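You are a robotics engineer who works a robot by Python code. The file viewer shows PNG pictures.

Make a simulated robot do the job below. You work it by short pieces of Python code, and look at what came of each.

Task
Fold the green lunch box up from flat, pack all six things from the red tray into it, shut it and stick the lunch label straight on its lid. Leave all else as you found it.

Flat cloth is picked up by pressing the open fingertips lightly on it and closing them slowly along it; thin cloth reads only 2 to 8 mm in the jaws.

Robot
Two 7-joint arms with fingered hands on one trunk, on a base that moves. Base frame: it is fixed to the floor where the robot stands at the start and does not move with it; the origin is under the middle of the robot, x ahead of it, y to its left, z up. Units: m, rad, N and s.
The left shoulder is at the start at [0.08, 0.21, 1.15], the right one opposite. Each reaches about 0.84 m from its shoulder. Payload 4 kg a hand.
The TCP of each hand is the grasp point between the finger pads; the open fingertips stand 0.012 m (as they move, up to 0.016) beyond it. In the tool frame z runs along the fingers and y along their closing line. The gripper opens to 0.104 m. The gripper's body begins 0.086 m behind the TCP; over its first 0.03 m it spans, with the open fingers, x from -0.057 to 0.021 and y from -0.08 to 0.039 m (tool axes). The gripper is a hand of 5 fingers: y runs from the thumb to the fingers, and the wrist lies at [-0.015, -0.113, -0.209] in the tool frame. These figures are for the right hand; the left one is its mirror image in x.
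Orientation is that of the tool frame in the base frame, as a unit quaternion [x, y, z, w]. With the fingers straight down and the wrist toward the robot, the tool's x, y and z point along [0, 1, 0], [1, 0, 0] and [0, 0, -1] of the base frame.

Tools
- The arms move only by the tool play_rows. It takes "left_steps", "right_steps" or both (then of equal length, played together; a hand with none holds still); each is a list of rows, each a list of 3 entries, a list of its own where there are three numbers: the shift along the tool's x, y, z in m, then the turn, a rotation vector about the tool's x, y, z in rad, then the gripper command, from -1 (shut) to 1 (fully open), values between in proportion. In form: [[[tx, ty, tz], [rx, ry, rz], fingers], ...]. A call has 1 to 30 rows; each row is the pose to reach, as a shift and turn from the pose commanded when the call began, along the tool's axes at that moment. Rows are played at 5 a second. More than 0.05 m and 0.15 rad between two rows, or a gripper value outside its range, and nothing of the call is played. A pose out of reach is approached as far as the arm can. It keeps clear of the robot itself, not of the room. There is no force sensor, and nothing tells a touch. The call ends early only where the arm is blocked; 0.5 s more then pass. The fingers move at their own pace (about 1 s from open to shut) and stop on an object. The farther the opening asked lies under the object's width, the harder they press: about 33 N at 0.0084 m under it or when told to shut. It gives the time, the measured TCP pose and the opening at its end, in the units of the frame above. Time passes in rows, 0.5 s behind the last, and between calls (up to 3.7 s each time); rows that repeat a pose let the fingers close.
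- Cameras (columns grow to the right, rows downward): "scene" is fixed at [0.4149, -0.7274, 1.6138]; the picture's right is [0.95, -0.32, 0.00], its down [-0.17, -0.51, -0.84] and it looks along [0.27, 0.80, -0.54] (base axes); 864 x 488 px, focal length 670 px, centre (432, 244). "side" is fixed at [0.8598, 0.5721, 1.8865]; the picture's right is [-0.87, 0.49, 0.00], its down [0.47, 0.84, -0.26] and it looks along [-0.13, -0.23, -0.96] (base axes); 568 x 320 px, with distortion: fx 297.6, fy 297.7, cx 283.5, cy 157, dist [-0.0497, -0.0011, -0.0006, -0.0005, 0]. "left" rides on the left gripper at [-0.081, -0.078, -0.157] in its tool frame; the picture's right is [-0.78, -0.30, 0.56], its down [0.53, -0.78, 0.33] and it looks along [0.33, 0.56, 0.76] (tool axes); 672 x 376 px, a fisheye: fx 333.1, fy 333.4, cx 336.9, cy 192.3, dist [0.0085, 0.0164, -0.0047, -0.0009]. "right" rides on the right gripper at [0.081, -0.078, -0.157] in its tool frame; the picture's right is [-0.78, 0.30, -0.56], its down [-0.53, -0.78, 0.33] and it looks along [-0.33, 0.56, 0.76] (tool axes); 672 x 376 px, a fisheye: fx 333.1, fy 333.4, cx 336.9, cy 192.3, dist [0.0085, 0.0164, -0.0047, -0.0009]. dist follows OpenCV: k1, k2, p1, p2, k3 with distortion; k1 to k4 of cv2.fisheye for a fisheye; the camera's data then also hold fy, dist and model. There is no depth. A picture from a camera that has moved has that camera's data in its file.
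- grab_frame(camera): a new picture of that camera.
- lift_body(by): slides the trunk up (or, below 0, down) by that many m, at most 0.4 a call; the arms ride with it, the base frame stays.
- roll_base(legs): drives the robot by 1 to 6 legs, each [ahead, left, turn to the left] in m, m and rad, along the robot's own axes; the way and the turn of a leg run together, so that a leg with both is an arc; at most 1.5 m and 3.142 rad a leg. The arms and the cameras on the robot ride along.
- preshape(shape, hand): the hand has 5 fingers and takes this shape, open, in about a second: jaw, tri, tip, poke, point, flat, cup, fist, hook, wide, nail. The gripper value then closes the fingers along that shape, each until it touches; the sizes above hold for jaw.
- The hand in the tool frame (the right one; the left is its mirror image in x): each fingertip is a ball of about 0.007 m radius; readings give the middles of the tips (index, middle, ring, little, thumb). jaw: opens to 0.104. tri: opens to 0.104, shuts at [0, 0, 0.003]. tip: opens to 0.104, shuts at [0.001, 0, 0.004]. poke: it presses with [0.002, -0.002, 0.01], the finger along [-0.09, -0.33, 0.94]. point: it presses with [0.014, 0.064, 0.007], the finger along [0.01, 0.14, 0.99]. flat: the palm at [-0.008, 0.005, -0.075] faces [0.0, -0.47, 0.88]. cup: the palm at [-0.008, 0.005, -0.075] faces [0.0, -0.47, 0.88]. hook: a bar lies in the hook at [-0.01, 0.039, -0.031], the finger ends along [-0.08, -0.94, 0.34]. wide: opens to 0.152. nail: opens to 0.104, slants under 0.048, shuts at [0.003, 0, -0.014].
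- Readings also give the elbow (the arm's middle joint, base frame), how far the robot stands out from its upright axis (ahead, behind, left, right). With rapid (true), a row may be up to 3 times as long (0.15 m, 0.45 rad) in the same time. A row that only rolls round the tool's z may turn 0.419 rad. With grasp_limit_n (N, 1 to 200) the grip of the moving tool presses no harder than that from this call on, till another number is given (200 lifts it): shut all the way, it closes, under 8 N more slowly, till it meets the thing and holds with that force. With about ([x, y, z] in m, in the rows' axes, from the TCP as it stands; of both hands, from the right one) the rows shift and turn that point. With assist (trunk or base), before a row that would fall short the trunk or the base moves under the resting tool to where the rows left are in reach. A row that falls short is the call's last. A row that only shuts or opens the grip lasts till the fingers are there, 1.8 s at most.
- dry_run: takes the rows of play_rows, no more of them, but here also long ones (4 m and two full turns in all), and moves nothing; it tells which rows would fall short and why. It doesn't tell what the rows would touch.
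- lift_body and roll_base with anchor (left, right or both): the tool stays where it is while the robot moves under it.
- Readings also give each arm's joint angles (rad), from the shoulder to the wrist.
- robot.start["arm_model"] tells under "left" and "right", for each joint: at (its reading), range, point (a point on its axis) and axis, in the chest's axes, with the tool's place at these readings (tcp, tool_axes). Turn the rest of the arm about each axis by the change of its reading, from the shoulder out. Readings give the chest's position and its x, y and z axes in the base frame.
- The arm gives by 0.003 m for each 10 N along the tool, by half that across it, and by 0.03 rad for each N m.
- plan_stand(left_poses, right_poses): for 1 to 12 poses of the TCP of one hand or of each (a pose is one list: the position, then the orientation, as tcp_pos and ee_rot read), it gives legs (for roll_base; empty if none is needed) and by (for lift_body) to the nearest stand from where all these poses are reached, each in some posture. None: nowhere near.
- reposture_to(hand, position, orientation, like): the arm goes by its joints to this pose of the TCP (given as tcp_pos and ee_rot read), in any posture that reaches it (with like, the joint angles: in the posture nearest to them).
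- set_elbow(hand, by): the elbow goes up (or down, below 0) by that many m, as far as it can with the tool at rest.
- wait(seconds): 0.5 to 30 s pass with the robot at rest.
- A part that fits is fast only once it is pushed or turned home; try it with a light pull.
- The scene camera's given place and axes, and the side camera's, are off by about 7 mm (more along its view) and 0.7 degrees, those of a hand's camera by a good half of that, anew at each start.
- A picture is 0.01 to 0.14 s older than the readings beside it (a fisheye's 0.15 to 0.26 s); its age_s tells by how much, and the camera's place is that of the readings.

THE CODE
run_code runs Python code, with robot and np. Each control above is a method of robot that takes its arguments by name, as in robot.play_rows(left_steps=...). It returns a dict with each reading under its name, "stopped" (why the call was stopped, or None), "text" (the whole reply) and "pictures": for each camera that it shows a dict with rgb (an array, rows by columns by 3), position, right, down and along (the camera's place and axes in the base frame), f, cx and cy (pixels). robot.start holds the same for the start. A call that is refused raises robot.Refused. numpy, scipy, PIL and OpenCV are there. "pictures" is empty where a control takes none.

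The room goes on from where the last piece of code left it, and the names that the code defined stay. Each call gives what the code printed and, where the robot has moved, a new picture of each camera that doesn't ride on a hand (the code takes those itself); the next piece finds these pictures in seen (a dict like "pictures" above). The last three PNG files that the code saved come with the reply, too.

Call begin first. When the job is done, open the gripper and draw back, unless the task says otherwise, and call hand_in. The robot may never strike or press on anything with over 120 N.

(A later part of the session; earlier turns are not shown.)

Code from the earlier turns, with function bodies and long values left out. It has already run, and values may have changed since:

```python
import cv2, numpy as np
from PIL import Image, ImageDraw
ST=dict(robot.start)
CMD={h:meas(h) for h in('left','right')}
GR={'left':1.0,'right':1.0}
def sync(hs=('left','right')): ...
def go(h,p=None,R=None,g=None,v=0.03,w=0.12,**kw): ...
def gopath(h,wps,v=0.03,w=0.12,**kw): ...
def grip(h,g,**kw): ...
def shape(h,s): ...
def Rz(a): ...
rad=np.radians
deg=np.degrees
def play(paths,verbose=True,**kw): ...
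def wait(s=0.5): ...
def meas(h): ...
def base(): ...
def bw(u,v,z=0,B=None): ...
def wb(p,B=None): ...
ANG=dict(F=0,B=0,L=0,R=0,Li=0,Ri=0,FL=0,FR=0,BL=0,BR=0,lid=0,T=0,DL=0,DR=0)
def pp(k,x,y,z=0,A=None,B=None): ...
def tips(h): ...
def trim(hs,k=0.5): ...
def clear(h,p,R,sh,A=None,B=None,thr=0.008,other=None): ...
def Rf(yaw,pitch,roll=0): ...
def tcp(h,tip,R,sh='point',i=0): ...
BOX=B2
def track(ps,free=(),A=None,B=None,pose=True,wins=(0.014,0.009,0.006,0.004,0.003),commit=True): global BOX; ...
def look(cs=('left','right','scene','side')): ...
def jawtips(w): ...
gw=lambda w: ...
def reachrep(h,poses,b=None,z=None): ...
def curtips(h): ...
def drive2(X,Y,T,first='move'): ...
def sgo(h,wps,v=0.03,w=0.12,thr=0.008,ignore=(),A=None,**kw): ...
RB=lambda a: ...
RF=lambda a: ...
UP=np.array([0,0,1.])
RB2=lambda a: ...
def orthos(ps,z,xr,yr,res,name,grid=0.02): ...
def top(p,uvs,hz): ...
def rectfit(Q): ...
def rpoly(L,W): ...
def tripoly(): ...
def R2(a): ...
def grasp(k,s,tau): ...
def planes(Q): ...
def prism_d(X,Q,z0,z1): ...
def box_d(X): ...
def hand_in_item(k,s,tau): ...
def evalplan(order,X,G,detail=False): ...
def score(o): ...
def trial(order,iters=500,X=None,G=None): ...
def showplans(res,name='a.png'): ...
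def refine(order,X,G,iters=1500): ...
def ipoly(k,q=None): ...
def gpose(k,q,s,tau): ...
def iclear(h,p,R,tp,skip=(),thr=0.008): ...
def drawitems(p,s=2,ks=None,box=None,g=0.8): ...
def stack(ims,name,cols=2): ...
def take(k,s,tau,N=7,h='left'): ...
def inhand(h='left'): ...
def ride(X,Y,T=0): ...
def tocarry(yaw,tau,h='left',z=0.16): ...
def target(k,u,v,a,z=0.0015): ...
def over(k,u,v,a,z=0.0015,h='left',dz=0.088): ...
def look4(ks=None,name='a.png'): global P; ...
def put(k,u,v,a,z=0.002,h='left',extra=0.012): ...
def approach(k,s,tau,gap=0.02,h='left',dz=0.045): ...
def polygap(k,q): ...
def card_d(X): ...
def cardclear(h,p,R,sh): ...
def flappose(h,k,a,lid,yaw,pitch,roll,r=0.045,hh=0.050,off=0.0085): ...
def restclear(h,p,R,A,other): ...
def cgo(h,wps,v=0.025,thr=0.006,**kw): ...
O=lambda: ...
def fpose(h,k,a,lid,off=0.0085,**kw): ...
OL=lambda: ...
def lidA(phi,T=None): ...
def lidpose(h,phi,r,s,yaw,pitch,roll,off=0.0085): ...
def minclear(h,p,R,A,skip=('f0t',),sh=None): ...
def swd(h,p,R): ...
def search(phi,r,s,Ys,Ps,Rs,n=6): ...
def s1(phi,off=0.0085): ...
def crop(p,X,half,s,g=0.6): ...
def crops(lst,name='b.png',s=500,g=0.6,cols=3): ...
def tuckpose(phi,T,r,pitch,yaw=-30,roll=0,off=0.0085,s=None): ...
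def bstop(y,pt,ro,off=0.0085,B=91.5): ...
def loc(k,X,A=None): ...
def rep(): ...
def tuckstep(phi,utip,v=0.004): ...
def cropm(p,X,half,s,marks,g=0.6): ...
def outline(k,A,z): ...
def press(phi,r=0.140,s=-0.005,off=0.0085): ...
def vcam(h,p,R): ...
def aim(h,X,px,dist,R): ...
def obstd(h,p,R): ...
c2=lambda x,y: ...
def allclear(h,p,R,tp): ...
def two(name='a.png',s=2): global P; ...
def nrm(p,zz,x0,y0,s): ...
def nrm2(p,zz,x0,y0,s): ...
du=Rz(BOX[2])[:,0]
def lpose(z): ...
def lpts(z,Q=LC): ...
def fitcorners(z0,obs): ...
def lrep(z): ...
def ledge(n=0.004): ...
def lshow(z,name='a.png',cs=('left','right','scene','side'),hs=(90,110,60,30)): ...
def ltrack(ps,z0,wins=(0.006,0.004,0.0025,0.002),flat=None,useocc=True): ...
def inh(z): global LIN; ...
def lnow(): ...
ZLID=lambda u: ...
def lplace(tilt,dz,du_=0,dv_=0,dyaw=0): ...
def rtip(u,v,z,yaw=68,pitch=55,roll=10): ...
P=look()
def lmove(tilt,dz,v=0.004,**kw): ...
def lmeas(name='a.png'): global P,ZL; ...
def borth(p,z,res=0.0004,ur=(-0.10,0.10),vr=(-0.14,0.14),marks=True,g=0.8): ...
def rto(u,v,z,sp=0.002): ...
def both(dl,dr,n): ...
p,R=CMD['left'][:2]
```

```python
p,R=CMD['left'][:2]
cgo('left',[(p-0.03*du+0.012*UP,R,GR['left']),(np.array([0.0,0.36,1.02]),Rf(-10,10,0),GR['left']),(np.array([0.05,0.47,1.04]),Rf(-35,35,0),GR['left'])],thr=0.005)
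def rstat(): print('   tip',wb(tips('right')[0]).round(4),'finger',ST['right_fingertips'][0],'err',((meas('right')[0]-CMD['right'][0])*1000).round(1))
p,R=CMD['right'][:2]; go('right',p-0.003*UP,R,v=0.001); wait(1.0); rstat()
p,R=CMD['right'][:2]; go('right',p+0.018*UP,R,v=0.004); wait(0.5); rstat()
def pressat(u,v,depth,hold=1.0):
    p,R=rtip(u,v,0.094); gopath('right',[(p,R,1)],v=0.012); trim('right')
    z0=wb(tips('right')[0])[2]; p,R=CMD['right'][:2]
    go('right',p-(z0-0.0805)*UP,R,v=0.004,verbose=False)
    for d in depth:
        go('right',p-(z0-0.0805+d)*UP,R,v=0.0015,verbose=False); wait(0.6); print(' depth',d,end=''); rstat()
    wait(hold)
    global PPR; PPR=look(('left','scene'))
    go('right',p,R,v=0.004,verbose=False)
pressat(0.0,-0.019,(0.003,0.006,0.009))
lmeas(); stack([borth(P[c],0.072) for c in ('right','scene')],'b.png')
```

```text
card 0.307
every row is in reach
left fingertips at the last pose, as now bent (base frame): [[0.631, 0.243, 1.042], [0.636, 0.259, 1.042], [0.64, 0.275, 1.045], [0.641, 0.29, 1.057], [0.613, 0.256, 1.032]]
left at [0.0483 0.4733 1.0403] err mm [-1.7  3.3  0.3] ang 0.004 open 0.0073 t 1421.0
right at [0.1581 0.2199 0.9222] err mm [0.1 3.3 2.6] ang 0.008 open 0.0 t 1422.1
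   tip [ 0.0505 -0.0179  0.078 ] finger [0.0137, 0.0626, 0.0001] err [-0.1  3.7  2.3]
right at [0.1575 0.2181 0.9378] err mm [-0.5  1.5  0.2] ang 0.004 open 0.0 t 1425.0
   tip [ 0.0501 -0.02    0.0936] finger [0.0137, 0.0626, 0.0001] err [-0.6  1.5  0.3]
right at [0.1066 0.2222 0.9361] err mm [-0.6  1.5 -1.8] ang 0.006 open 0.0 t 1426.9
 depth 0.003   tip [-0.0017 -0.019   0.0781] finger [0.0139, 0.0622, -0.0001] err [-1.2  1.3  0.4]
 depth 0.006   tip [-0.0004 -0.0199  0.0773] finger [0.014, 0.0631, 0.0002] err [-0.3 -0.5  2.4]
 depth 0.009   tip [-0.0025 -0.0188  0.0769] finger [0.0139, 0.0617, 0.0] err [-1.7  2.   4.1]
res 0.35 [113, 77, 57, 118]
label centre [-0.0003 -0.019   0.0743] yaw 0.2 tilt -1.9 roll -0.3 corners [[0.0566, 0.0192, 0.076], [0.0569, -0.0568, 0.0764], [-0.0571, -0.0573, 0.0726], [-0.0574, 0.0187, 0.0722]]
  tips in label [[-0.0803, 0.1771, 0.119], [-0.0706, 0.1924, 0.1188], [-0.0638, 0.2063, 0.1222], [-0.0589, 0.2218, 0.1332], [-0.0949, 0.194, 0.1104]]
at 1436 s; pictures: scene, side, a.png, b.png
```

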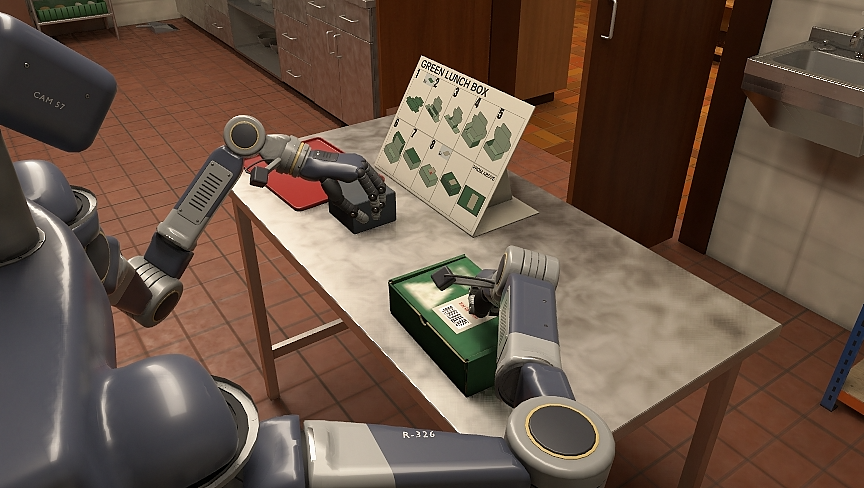

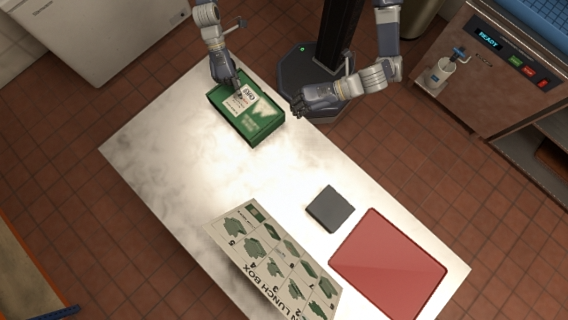

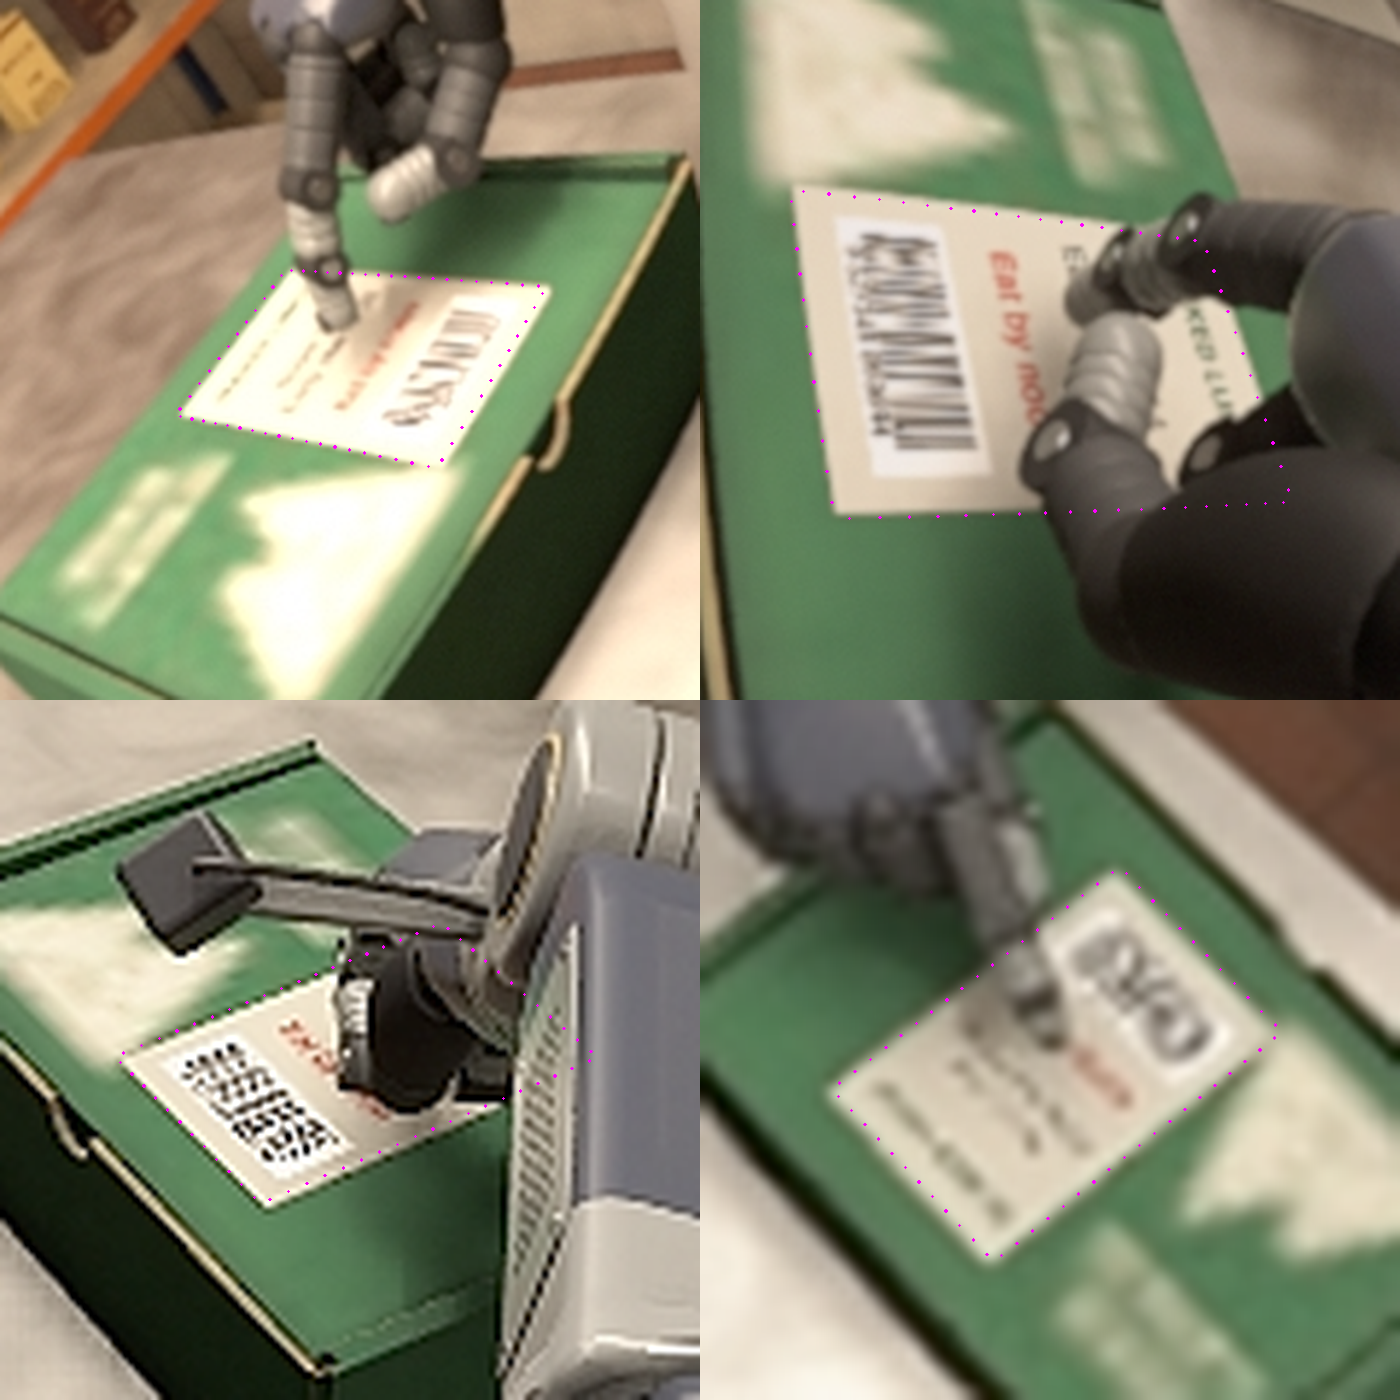

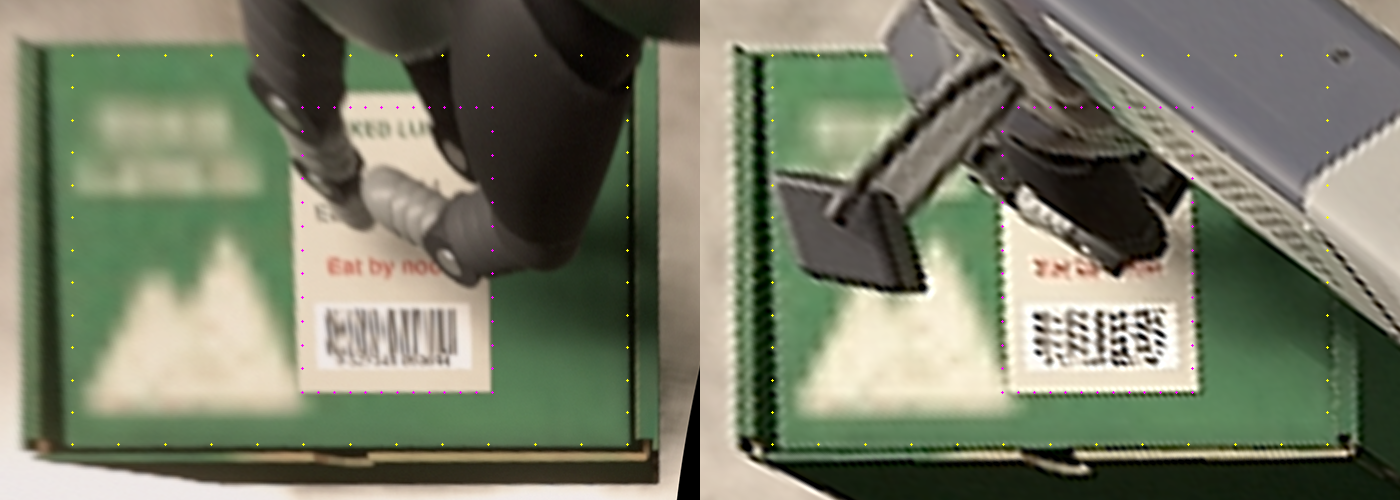

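```python
for u,v,d in ((-0.043,-0.019,0.009),(-0.045,0.007,0.009),(-0.045,-0.045,0.009),(0.045,-0.045,0.006),(0.045,0.007,0.006)):
    print(u,v); pressat(u,v,(d,),hold=0.5)
p,R=CMD['right'][:2]
R2v=Rf(35,50,0); pr,d=aim('right',bw(0,0,0.072),(170,185),0.30,R2v); print(pr,d)
wps=[(p+0.05*UP,R,1),(pr,R2v,1)]; reachrep('right',wps); cgo('right',wps); wait(1.0)
P=look(); track(list(P.values()),()); 
ZL=ltrack(list(P.values()),np.r_[bw(0,-0.019,0.073),BOX[2],rad(-1.5),0]); lrep(ZL)
stack([borth(P[c],0.0725) for c in ('right','left','scene','side')],'b.png')
stack([Image.fromarray(P[c]['rgb']).resize((1344,752),Image.LANCZOS) for c in ('left','right')],'a.png',cols=1)
```

```text
-0.043 -0.019
right at [0.0623 0.2228 0.9395] err mm [-1.9  0.1  1.6] ang 0.005 open 0.096 t 1437.1
 depth 0.009   tip [-0.0429 -0.0174  0.0742] finger [0.0135, 0.0651, -0.0009] err [-1.   0.7  0.7]
-0.045 0.007
right at [0.0626 0.2498 0.9387] err mm [-0.9  1.   0.8] ang 0.003 open 0.0 t 1444.6
 depth 0.009   tip [-0.0434  0.0076  0.0749] finger [0.0132, 0.0631, 0.0001] err [1.4 1.3 3.3]
-0.045 -0.045
right at [0.0598 0.198  0.9387] err mm [-1.2  1.1  0.8] ang 0.002 open 0.0 t 1452.4
 depth 0.009   tip [-0.0439 -0.0457  0.0743] finger [0.0141, 0.0628, -0.0001] err [ 1.5 -0.   2.3]
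0.045 -0.045
right at [0.1536 0.1942 0.9392] err mm [2.6 1.6 1.3] ang 0.005 open 0.0961 t 1460.9
 depth 0.006   tip [ 0.0444 -0.0449  0.0773] finger [0.0138, 0.063, -0.0003] err [-0.4  0.7  0.6]
0.045 0.007
right at [0.1517 0.2453 0.9364] err mm [-1.7  0.8 -1.5] ang 0.002 open 0.096 t 1468.4
 depth 0.006   tip [0.047  0.0053 0.0784] finger [0.0136, 0.0634, -0.0006] err [ 1.7 -1.4  1.9]
[0.1447 0.1756 1.0337] [ 0.4042  0.3869 -0.8288]
right shoulder-wrist 0.43..0.52 wrist ahead 0.50..0.59 left -0.14..-0.11 z 1.18..1.21
card 0.286
every row is in reach
right fingertips at the last pose, as now bent (base frame): [[0.825, 0.049, 1.047], [0.793, -0.029, 1.089], [0.802, -0.041, 1.093], [0.811, -0.049, 1.097], [0.799, 0.023, 1.066]]
right at [0.1445 0.1722 1.0357] err mm [-0.2 -3.4  2. ] ang 0.006 open 0.096 t 1475.5
BOX [ 0.1318  0.2994 -0.0511] {} res 0.41 [284, 392, 145, 292]
res 0.38 [126, 126, 60, 126]
label centre [-0.0003 -0.0194  0.0751] yaw 0.5 tilt -2.4 roll -0.8 corners [[0.0563, 0.0192, 0.077], [0.057, -0.0568, 0.0781], [-0.0569, -0.0579, 0.0733], [-0.0576, 0.0181, 0.0722]]
  tips in label [[-0.0783, 0.1742, 0.1192], [-0.0686, 0.1894, 0.1191], [-0.0617, 0.2033, 0.1225], [-0.0567, 0.2188, 0.1335], [-0.0929, 0.1912, 0.1108]]
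at 1476 s; pictures: scene, side, b.png, a.png
```

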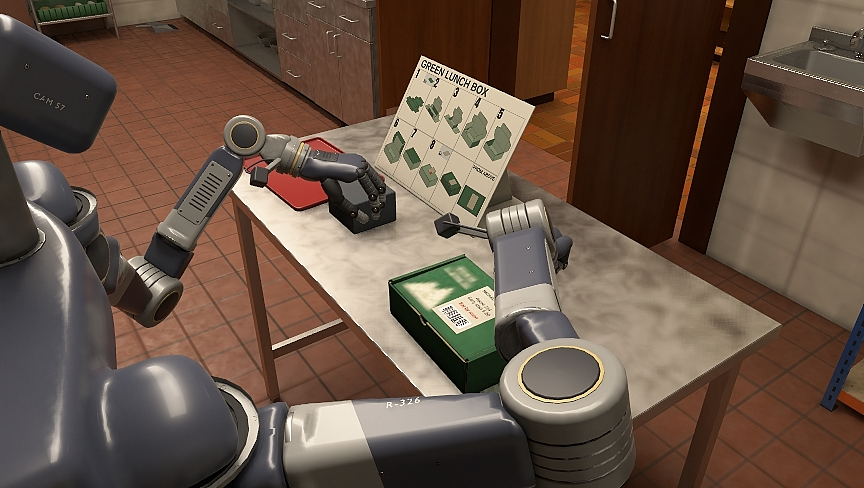

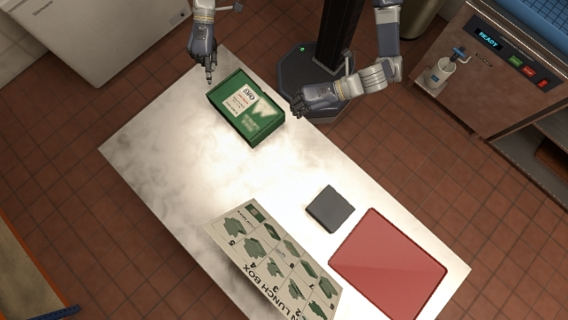

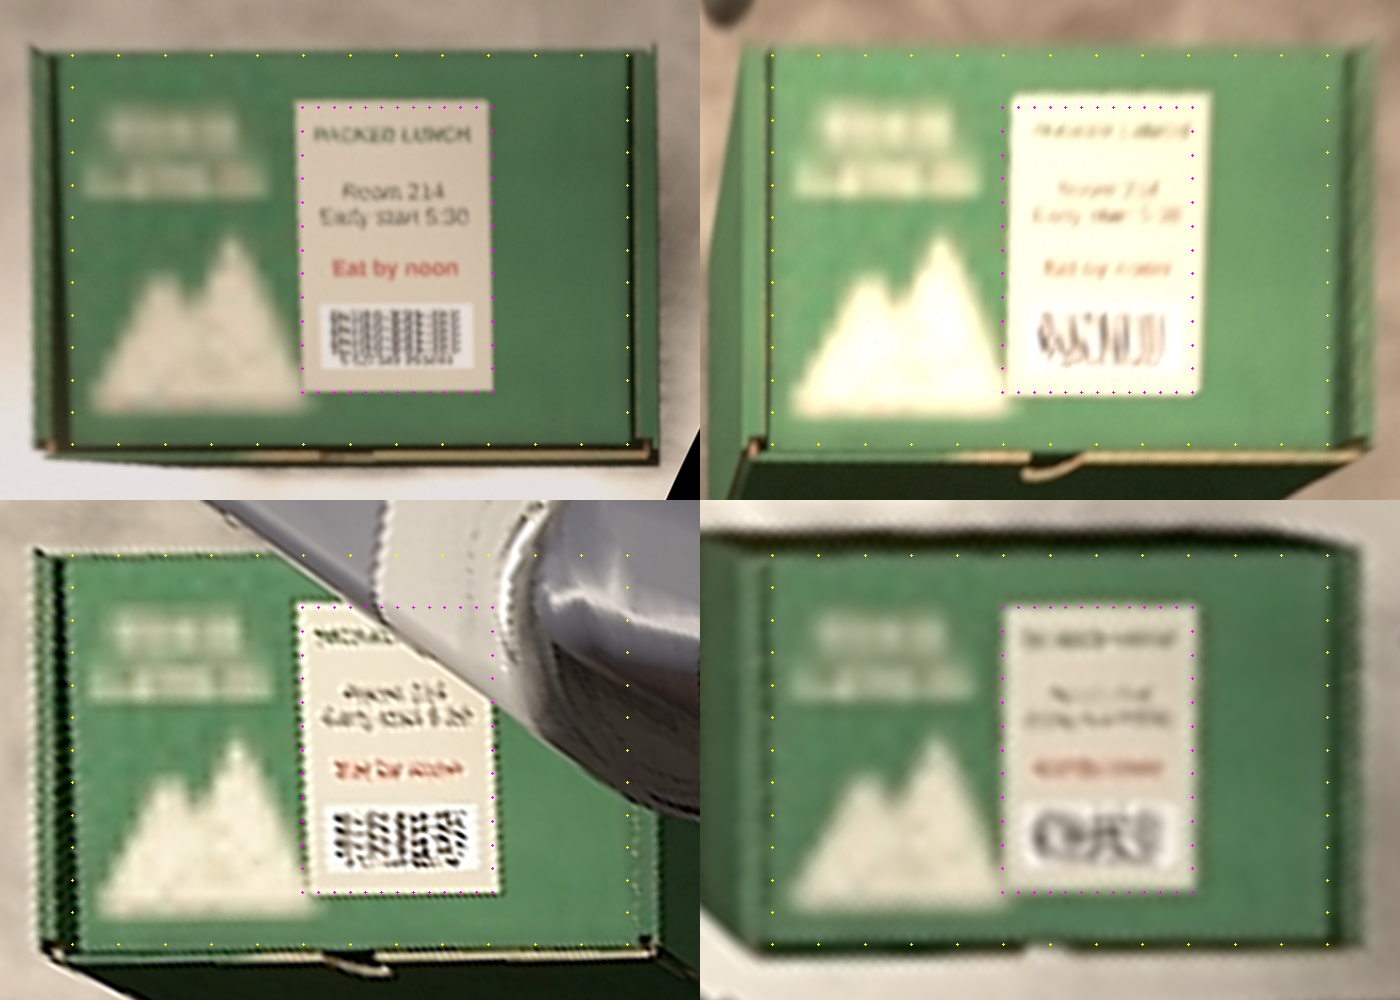

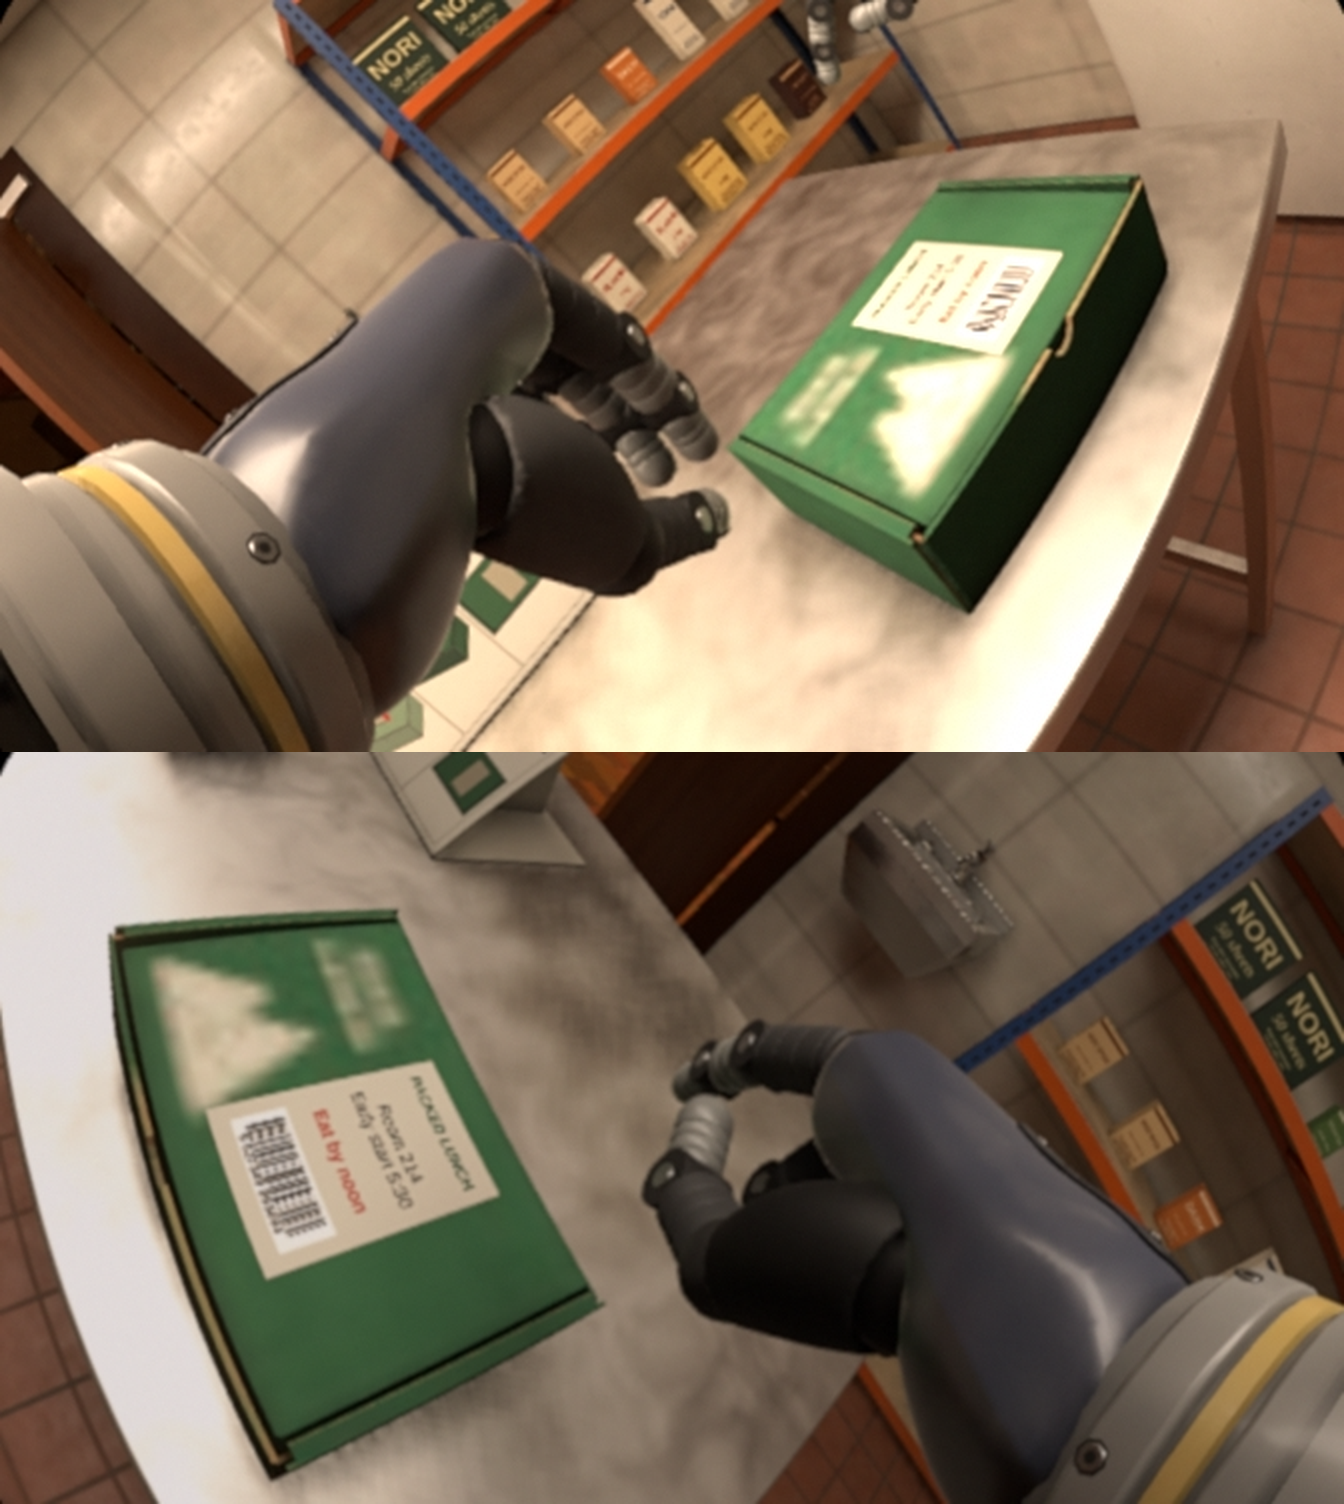

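```python
hd=deg(BOX[2]); du=Rz(BOX[2])[:,0]; dv=Rz(BOX[2])[:,1]
ANG.update({'lid':90.6,'T':88})
shape('left','point'); sync(['left'])
Rs=Rf(hd-35,35,0); ps_=tcp('left',pp('F',0.048,0.019,-0.0095),Rs); print(wb(pp('F',0.048,0.019,-0.0095)))
wps=[(ps_-0.05*du+0.08*UP+0.04*dv,Rs,1),(ps_-0.015*du,Rs,1)]; reachrep('left',wps)
cgo('left',wps,thr=0.005); trim('left')
sgo('left',[(ps_,Rs,1)],v=0.004,thr=-0.002); trim('left'); print(loc('F',tips('left')[0]).round(4))
p,R=rtip(0.02,-0.019,0.094); cgo('right',[(p+0.04*UP,R,1),(p,R,1)]); trim('right')
PA=look(); track(list(PA.values()),())
z0=wb(tips('right')[0])[2]; p,R=CMD['right'][:2]
go('right',p-(z0-0.0760)*UP,R,v=0.003); wait(0.6); rstat()
p,R=CMD['right'][:2]; go('right',p-0.008*du,R,v=0.001); wait(0.6); rstat()
PB=look()
p,R=CMD['right'][:2]; go('right',p+0.018*UP,R,v=0.004); wait(0.6)
P=look(); track(list(P.values()),())
ZL=ltrack(list(P.values()),np.r_[bw(0,-0.019,0.073),BOX[2],rad(-2),0]); lrep(ZL)
stack([borth(Q[c],0.0725) for Q in (PA,P) for c in ('right','side')],'b.png')
```

```text
left point [[-0.0138, 0.0657, -0.0018], [0.011, -0.0085, -0.0521], [0.0251, -0.0099, -0.0589], [0.0367, -0.0103, -0.0609], [-0.0169, 0.0332, -0.0277]] 0.0
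[-0.092  -0.019   0.0474]
left shoulder-wrist 0.27..0.32 wrist ahead 0.32..0.35 left 0.26..0.31 z 1.01..1.09
card 0.331
every row is in reach
left fingertips at the last pose, as now bent (base frame): [[0.65, 0.067, 0.904], [0.577, 0.122, 0.915], [0.578, 0.138, 0.92], [0.581, 0.15, 0.922], [0.61, 0.079, 0.912]]
left at [-0.0134  0.3334  0.8728] err mm [-1.3  1.7  1.7] ang 0.003 open 0.0964 t 1481.4
left at [0.0031 0.3325 0.8718] err mm [0.1 1.5 0.7] ang 0.003 open 0.0964 t 1483.6
[ 0.0481  0.017  -0.0105]
card 0.316
every row is in reach
right fingertips at the last pose, as now bent (base frame): [[0.774, 0.094, 0.946], [0.779, 0.012, 0.993], [0.793, 0.004, 0.996], [0.805, 0.0, 0.999], [0.762, 0.061, 0.97]]
right at [0.1291 0.2186 0.9387] err mm [ 1.7 -0.8  0.8] ang 0.005 open 0.096 t 1486.1
BOX [ 0.131   0.2983 -0.0509] {} res 0.47 [115, 340, 144, 262]
right at [0.1291 0.2182 0.9205] err mm [ 1.7 -1.2  1.6] ang 0.007 open 0.0001 t 1488.6
   tip [ 0.0227 -0.0187  0.0769] finger [0.0137, 0.0632, -0.0003] err [ 1.7 -0.4  1.1]
right at [0.1198 0.2191 0.9202] err mm [ 0.4 -0.8  1.3] ang 0.011 open 0.0001 t 1491.2
   tip [ 0.0134 -0.019   0.0772] finger [0.0137, 0.0632, -0.0003] err [ 0.3 -0.5  1.3]
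right at [0.1187 0.2186 0.9369] err mm [-0.7 -1.2  0. ] ang 0.002 open 0.0959 t 1493.1
BOX [ 0.1311  0.2991 -0.0472] {} res 0.56 [115, 326, 148, 261]
res 0.32 [51, 88, 59, 118]
label centre [ 0.0001 -0.0179  0.0737] yaw 0.2 tilt -1.9 roll 0.6 corners [[0.057, 0.0202, 0.076], [0.0572, -0.0558, 0.0752], [-0.0567, -0.0561, 0.0714], [-0.057, 0.0199, 0.0722]]
at 1494 s; pictures: scene, side, b.png
```

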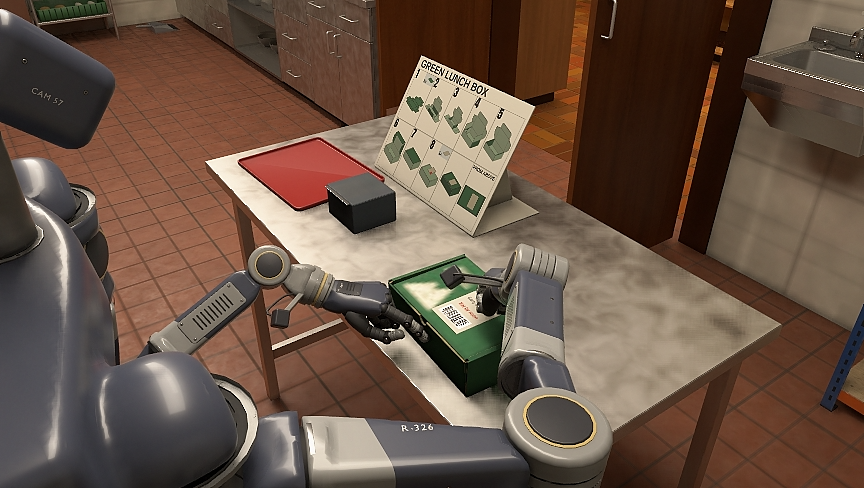

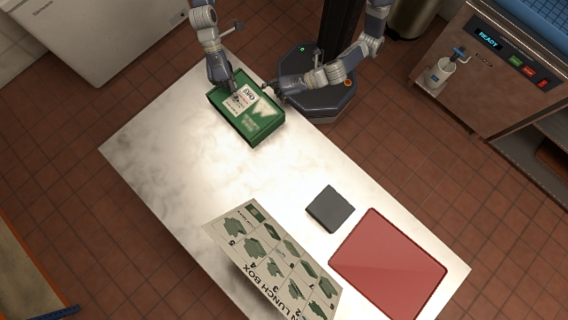

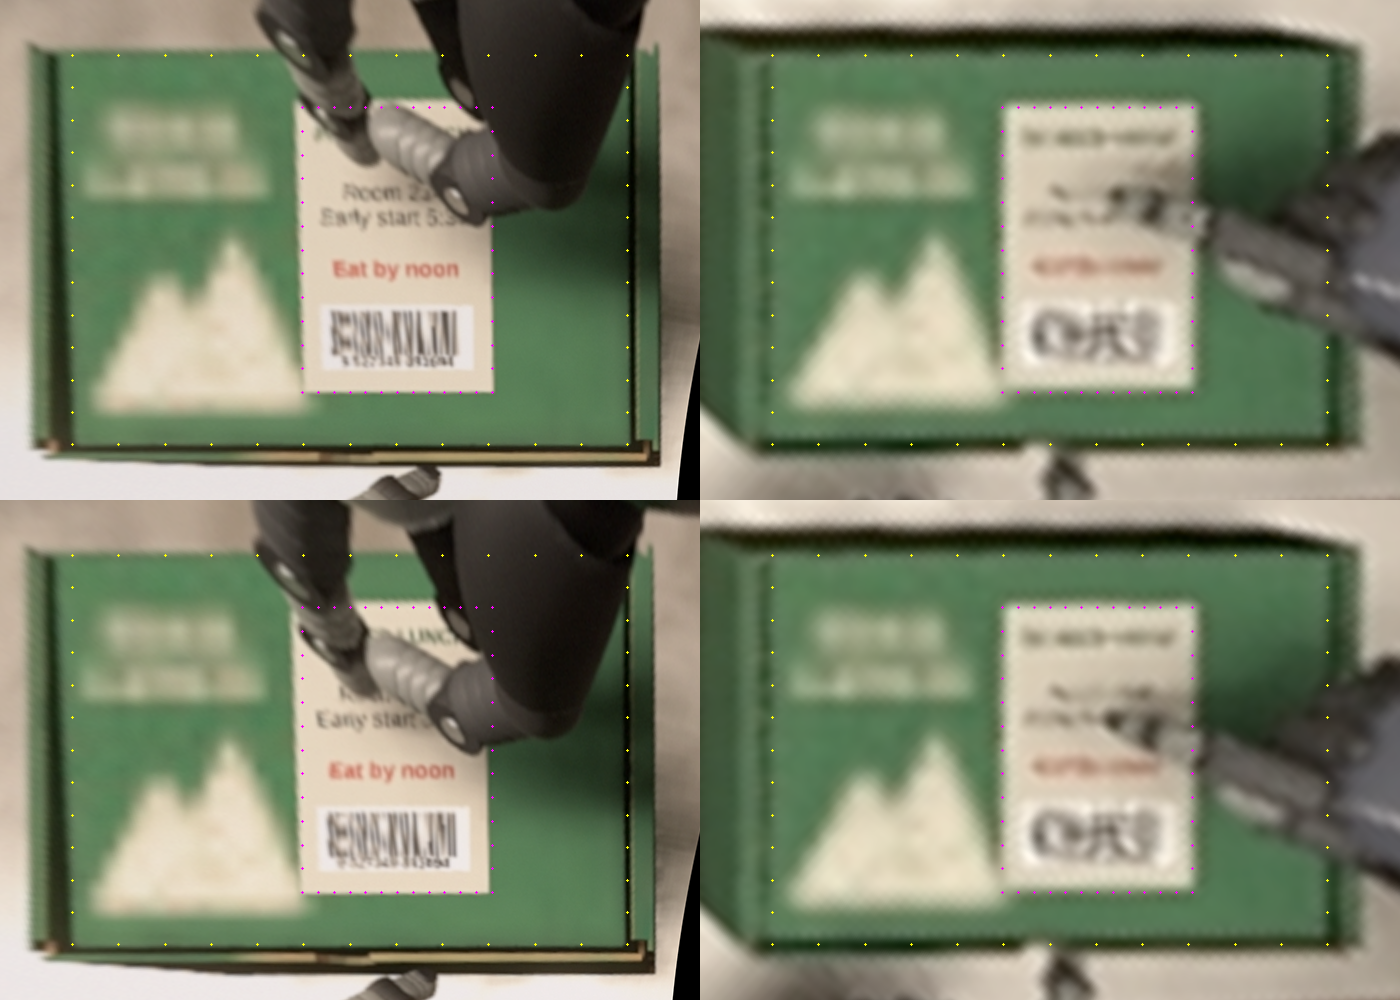

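```python
z0=wb(tips('right')[0])[2]; p,R=CMD['right'][:2]
go('right',p-(z0-0.0738)*UP,R,v=0.003); wait(0.6); rstat()
p,R=CMD['right'][:2]; go('right',p-0.010*du,R,v=0.001); wait(0.6); rstat(); print(loc('F',tips('left')[0]).round(4))
PB=look(); track(list(PB.values()),(),commit=False)
p,R=CMD['right'][:2]; go('right',p+0.02*UP,R,v=0.003); wait(0.6)
p,R=CMD['left'][:2]; go('left',p-0.02*du,R,v=0.005); wait(0.6)
P=look(); track(list(P.values()),())
ZL=ltrack(list(P.values()),np.r_[bw(0,-0.019,0.073),BOX[2],rad(-2),0]); lrep(ZL)
stack([borth(Q[c],0.0725) for Q in (PB,P) for c in ('right','side')],'b.png')
```

```text
right at [0.1186 0.2187 0.9195] err mm [-0.8 -1.2  2. ] ang 0.008 open 0.0 t 1495.4
   tip [ 0.0137 -0.0192  0.0774] finger [0.0134, 0.0633, 0.0001] err [0.5 0.  2.9]
right at [0.1108 0.2195 0.9189] err mm [ 1.4 -0.8  1.4] ang 0.014 open 0.0 t 1498.5
   tip [ 0.0044 -0.0192  0.0758] finger [0.014, 0.0637, 0.0004] err [ 1.2 -0.6  1.8]
[ 0.0489  0.0154 -0.0103]
BOX [ 0.1309  0.2987 -0.0471] {} res 0.57 [112, 289, 169, 257]
right at [0.1091 0.2211 0.9361] err mm [-0.3  0.7 -1.4] ang 0.003 open 0.0959 t 1500.7
left at [-0.0174  0.333   0.8714] err mm [-0.4  1.   0.3] ang 0.004 open 0.0 t 1502.5
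BOX [ 0.1308  0.2984 -0.0449] {} res 0.49 [100, 317, 155, 259]
res 0.36 [51, 78, 56, 118]
label centre [-0.0001 -0.0182  0.0739] yaw 0.1 tilt -2.0 roll -0.2 corners [[0.0568, 0.0199, 0.0757], [0.0569, -0.0561, 0.076], [-0.057, -0.0563, 0.072], [-0.0571, 0.0197, 0.0717]]
at 1503 s; pictures: scene, side, b.png
```

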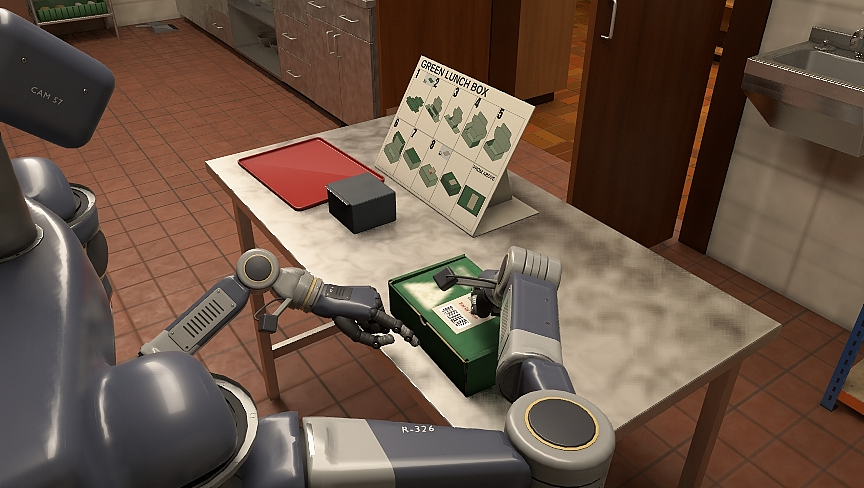

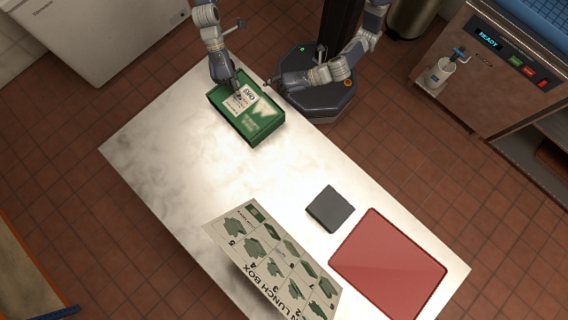

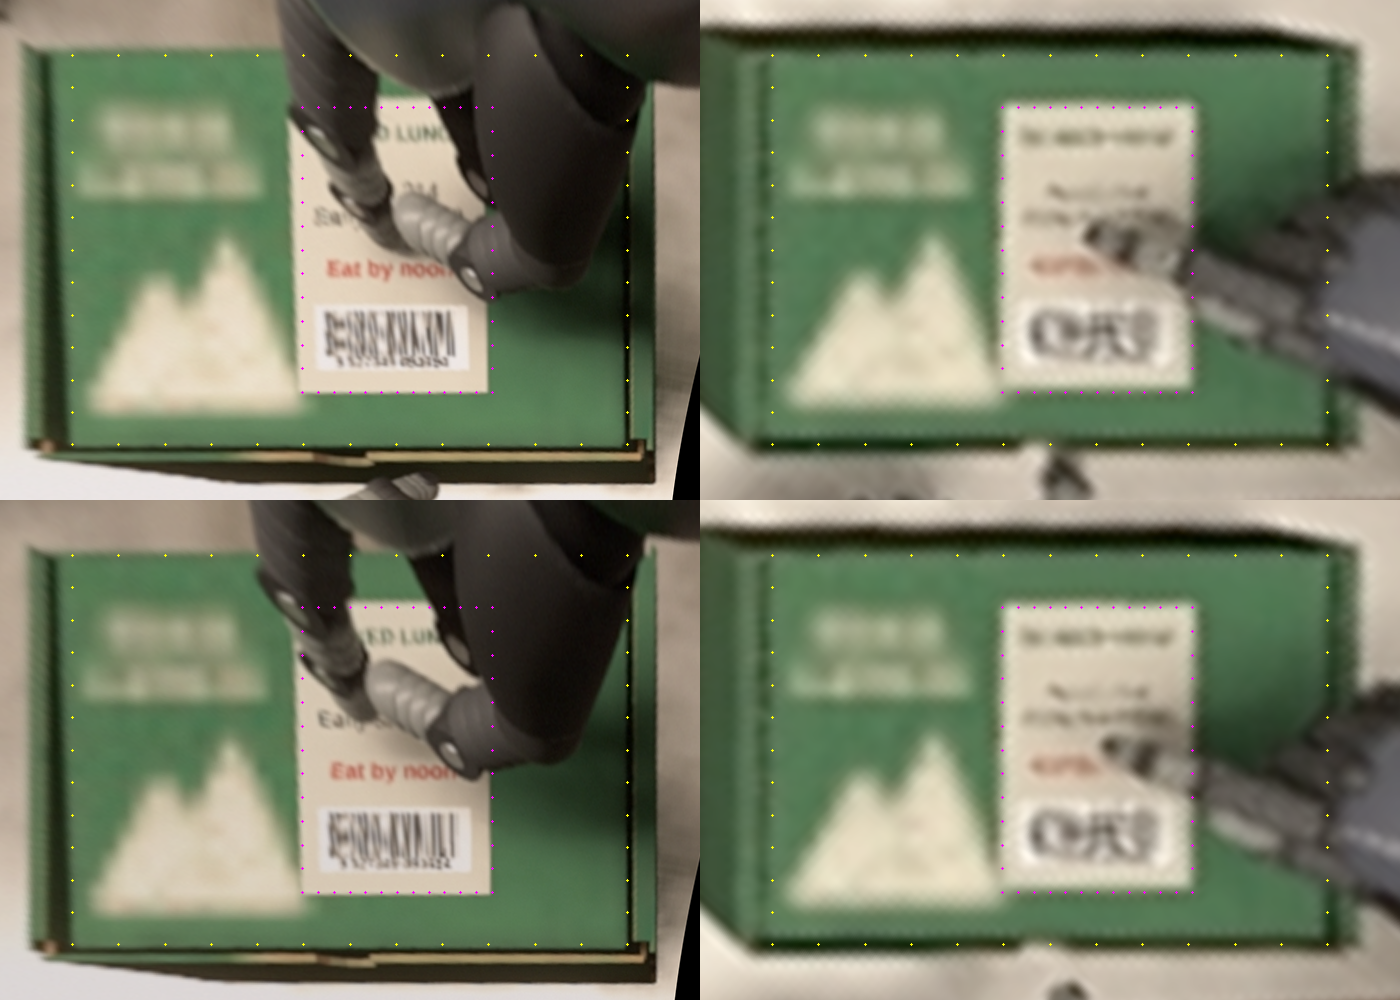

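```python
p,R=CMD['left'][:2]
wps=[(p-0.015*du+0.06*UP+0.04*dv,R,1),(np.array([0.0,0.50,1.03]),Rf(-20,35,0),1)]; reachrep('left',wps); cgo('left',wps,thr=0.005)
p,R=CMD['right'][:2]
wps=[(p+0.06*UP,R,1),(np.array([0.05,0.02,1.06]),Rf(30,42,0),1)]; reachrep('right',wps); cgo('right',wps)
shape('left','jaw'); shape('right','jaw'); sync()
grip('left',1); grip('right',1)
b=base(); drive2(-0.60,b[1],b[2],'move')
wait(15)
P=look(); track(list(P.values()),())
ZL=ltrack(list(P.values()),np.r_[bw(0,-0.019,0.074),BOX[2],rad(-2),0]); lrep(ZL)
S0=robot.start['pictures']
stack([Image.fromarray(S0['scene']['rgb']),Image.fromarray(P['scene']['rgb']),Image.fromarray(S0['side']['rgb']).resize((864,487),Image.LANCZOS),Image.fromarray(P['side']['rgb']).resize((864,487),Image.LANCZOS)],'a.png')
crops([(P['scene'],bw(0,0,0.05),95),(P['left'],bw(0,0,0.05),90),(P['right'],bw(0,0,0.05),90)],s=540,g=0.75)
print(ST['left_opening'],ST['right_opening'],[meas(h)[0] for h in CMD])
```

```text
left shoulder-wrist 0.29..0.31 wrist ahead 0.34..0.34 left 0.30..0.38 z 1.07..1.16
card 0.339
every row is in reach
left fingertips at the last pose, as now bent (base frame): [[0.623, 0.248, 1.058], [0.536, 0.277, 1.078], [0.533, 0.293, 1.081], [0.531, 0.305, 1.085], [0.582, 0.246, 1.068]]
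left at [-0.0016  0.5012  1.029 ] err mm [-1.6  1.2 -1. ] ang 0.006 open 0.0 t 1506.1
right shoulder-wrist 0.30..0.47 wrist ahead 0.37..0.54 left -0.29..-0.13 z 1.19..1.22
card 0.329
every row is in reach
right fingertips at the last pose, as now bent (base frame): [[0.778, -0.131, 1.081], [0.736, -0.209, 1.111], [0.744, -0.222, 1.115], [0.751, -0.232, 1.119], [0.748, -0.156, 1.095]]
right at [0.0508 0.0193 1.058 ] err mm [ 0.8 -0.7 -2. ] ang 0.007 open 0.0959 t 1509.1
left jaw [[-0.0063, 0.0585, 0.0029], [0.0108, 0.056, 0.0044], [0.0267, 0.0533, 0.0008], [0.0429, 0.049, -0.0142], [-0.0005, -0.0569, 0.0023]] 0.0975
right jaw [[0.0064, 0.059, 0.0029], [-0.0116, 0.0554, 0.004], [-0.0273, 0.051, 0.0019], [-0.0436, 0.0468, -0.0143], [0.0005, -0.0555, 0.0027]] 0.0971
left at [0.0007 0.5004 1.031 ] err mm [0. 0. 0.] ang 0.0 open 0.0976 t 1511.4
right at [0.0504 0.0193 1.0581] err mm [-0.1 -0.1  0.1] ang 0.004 open 0.0972 t 1511.7
ride: clear
base [-0.6075  0.1756  0.0765] None
BOX [ 0.1302  0.3    -0.053 ] {} res 0.39 [291, 262, 145, 292]
res 0.31 [124, 126, 120, 126]
label centre [ 0.0008 -0.0195  0.0734] yaw 0.3 tilt -2.5 roll -0.8 corners [[0.0576, 0.0188, 0.0754], [0.058, -0.0571, 0.0764], [-0.0559, -0.0578, 0.0714], [-0.0563, 0.0182, 0.0704]]
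0.0977 0.0972 [array([-0.1176,  0.4978,  1.0338]), array([-0.0671,  0.0169,  1.0601])]
at 1530 s; pictures: scene, side, a.png, b.png
```

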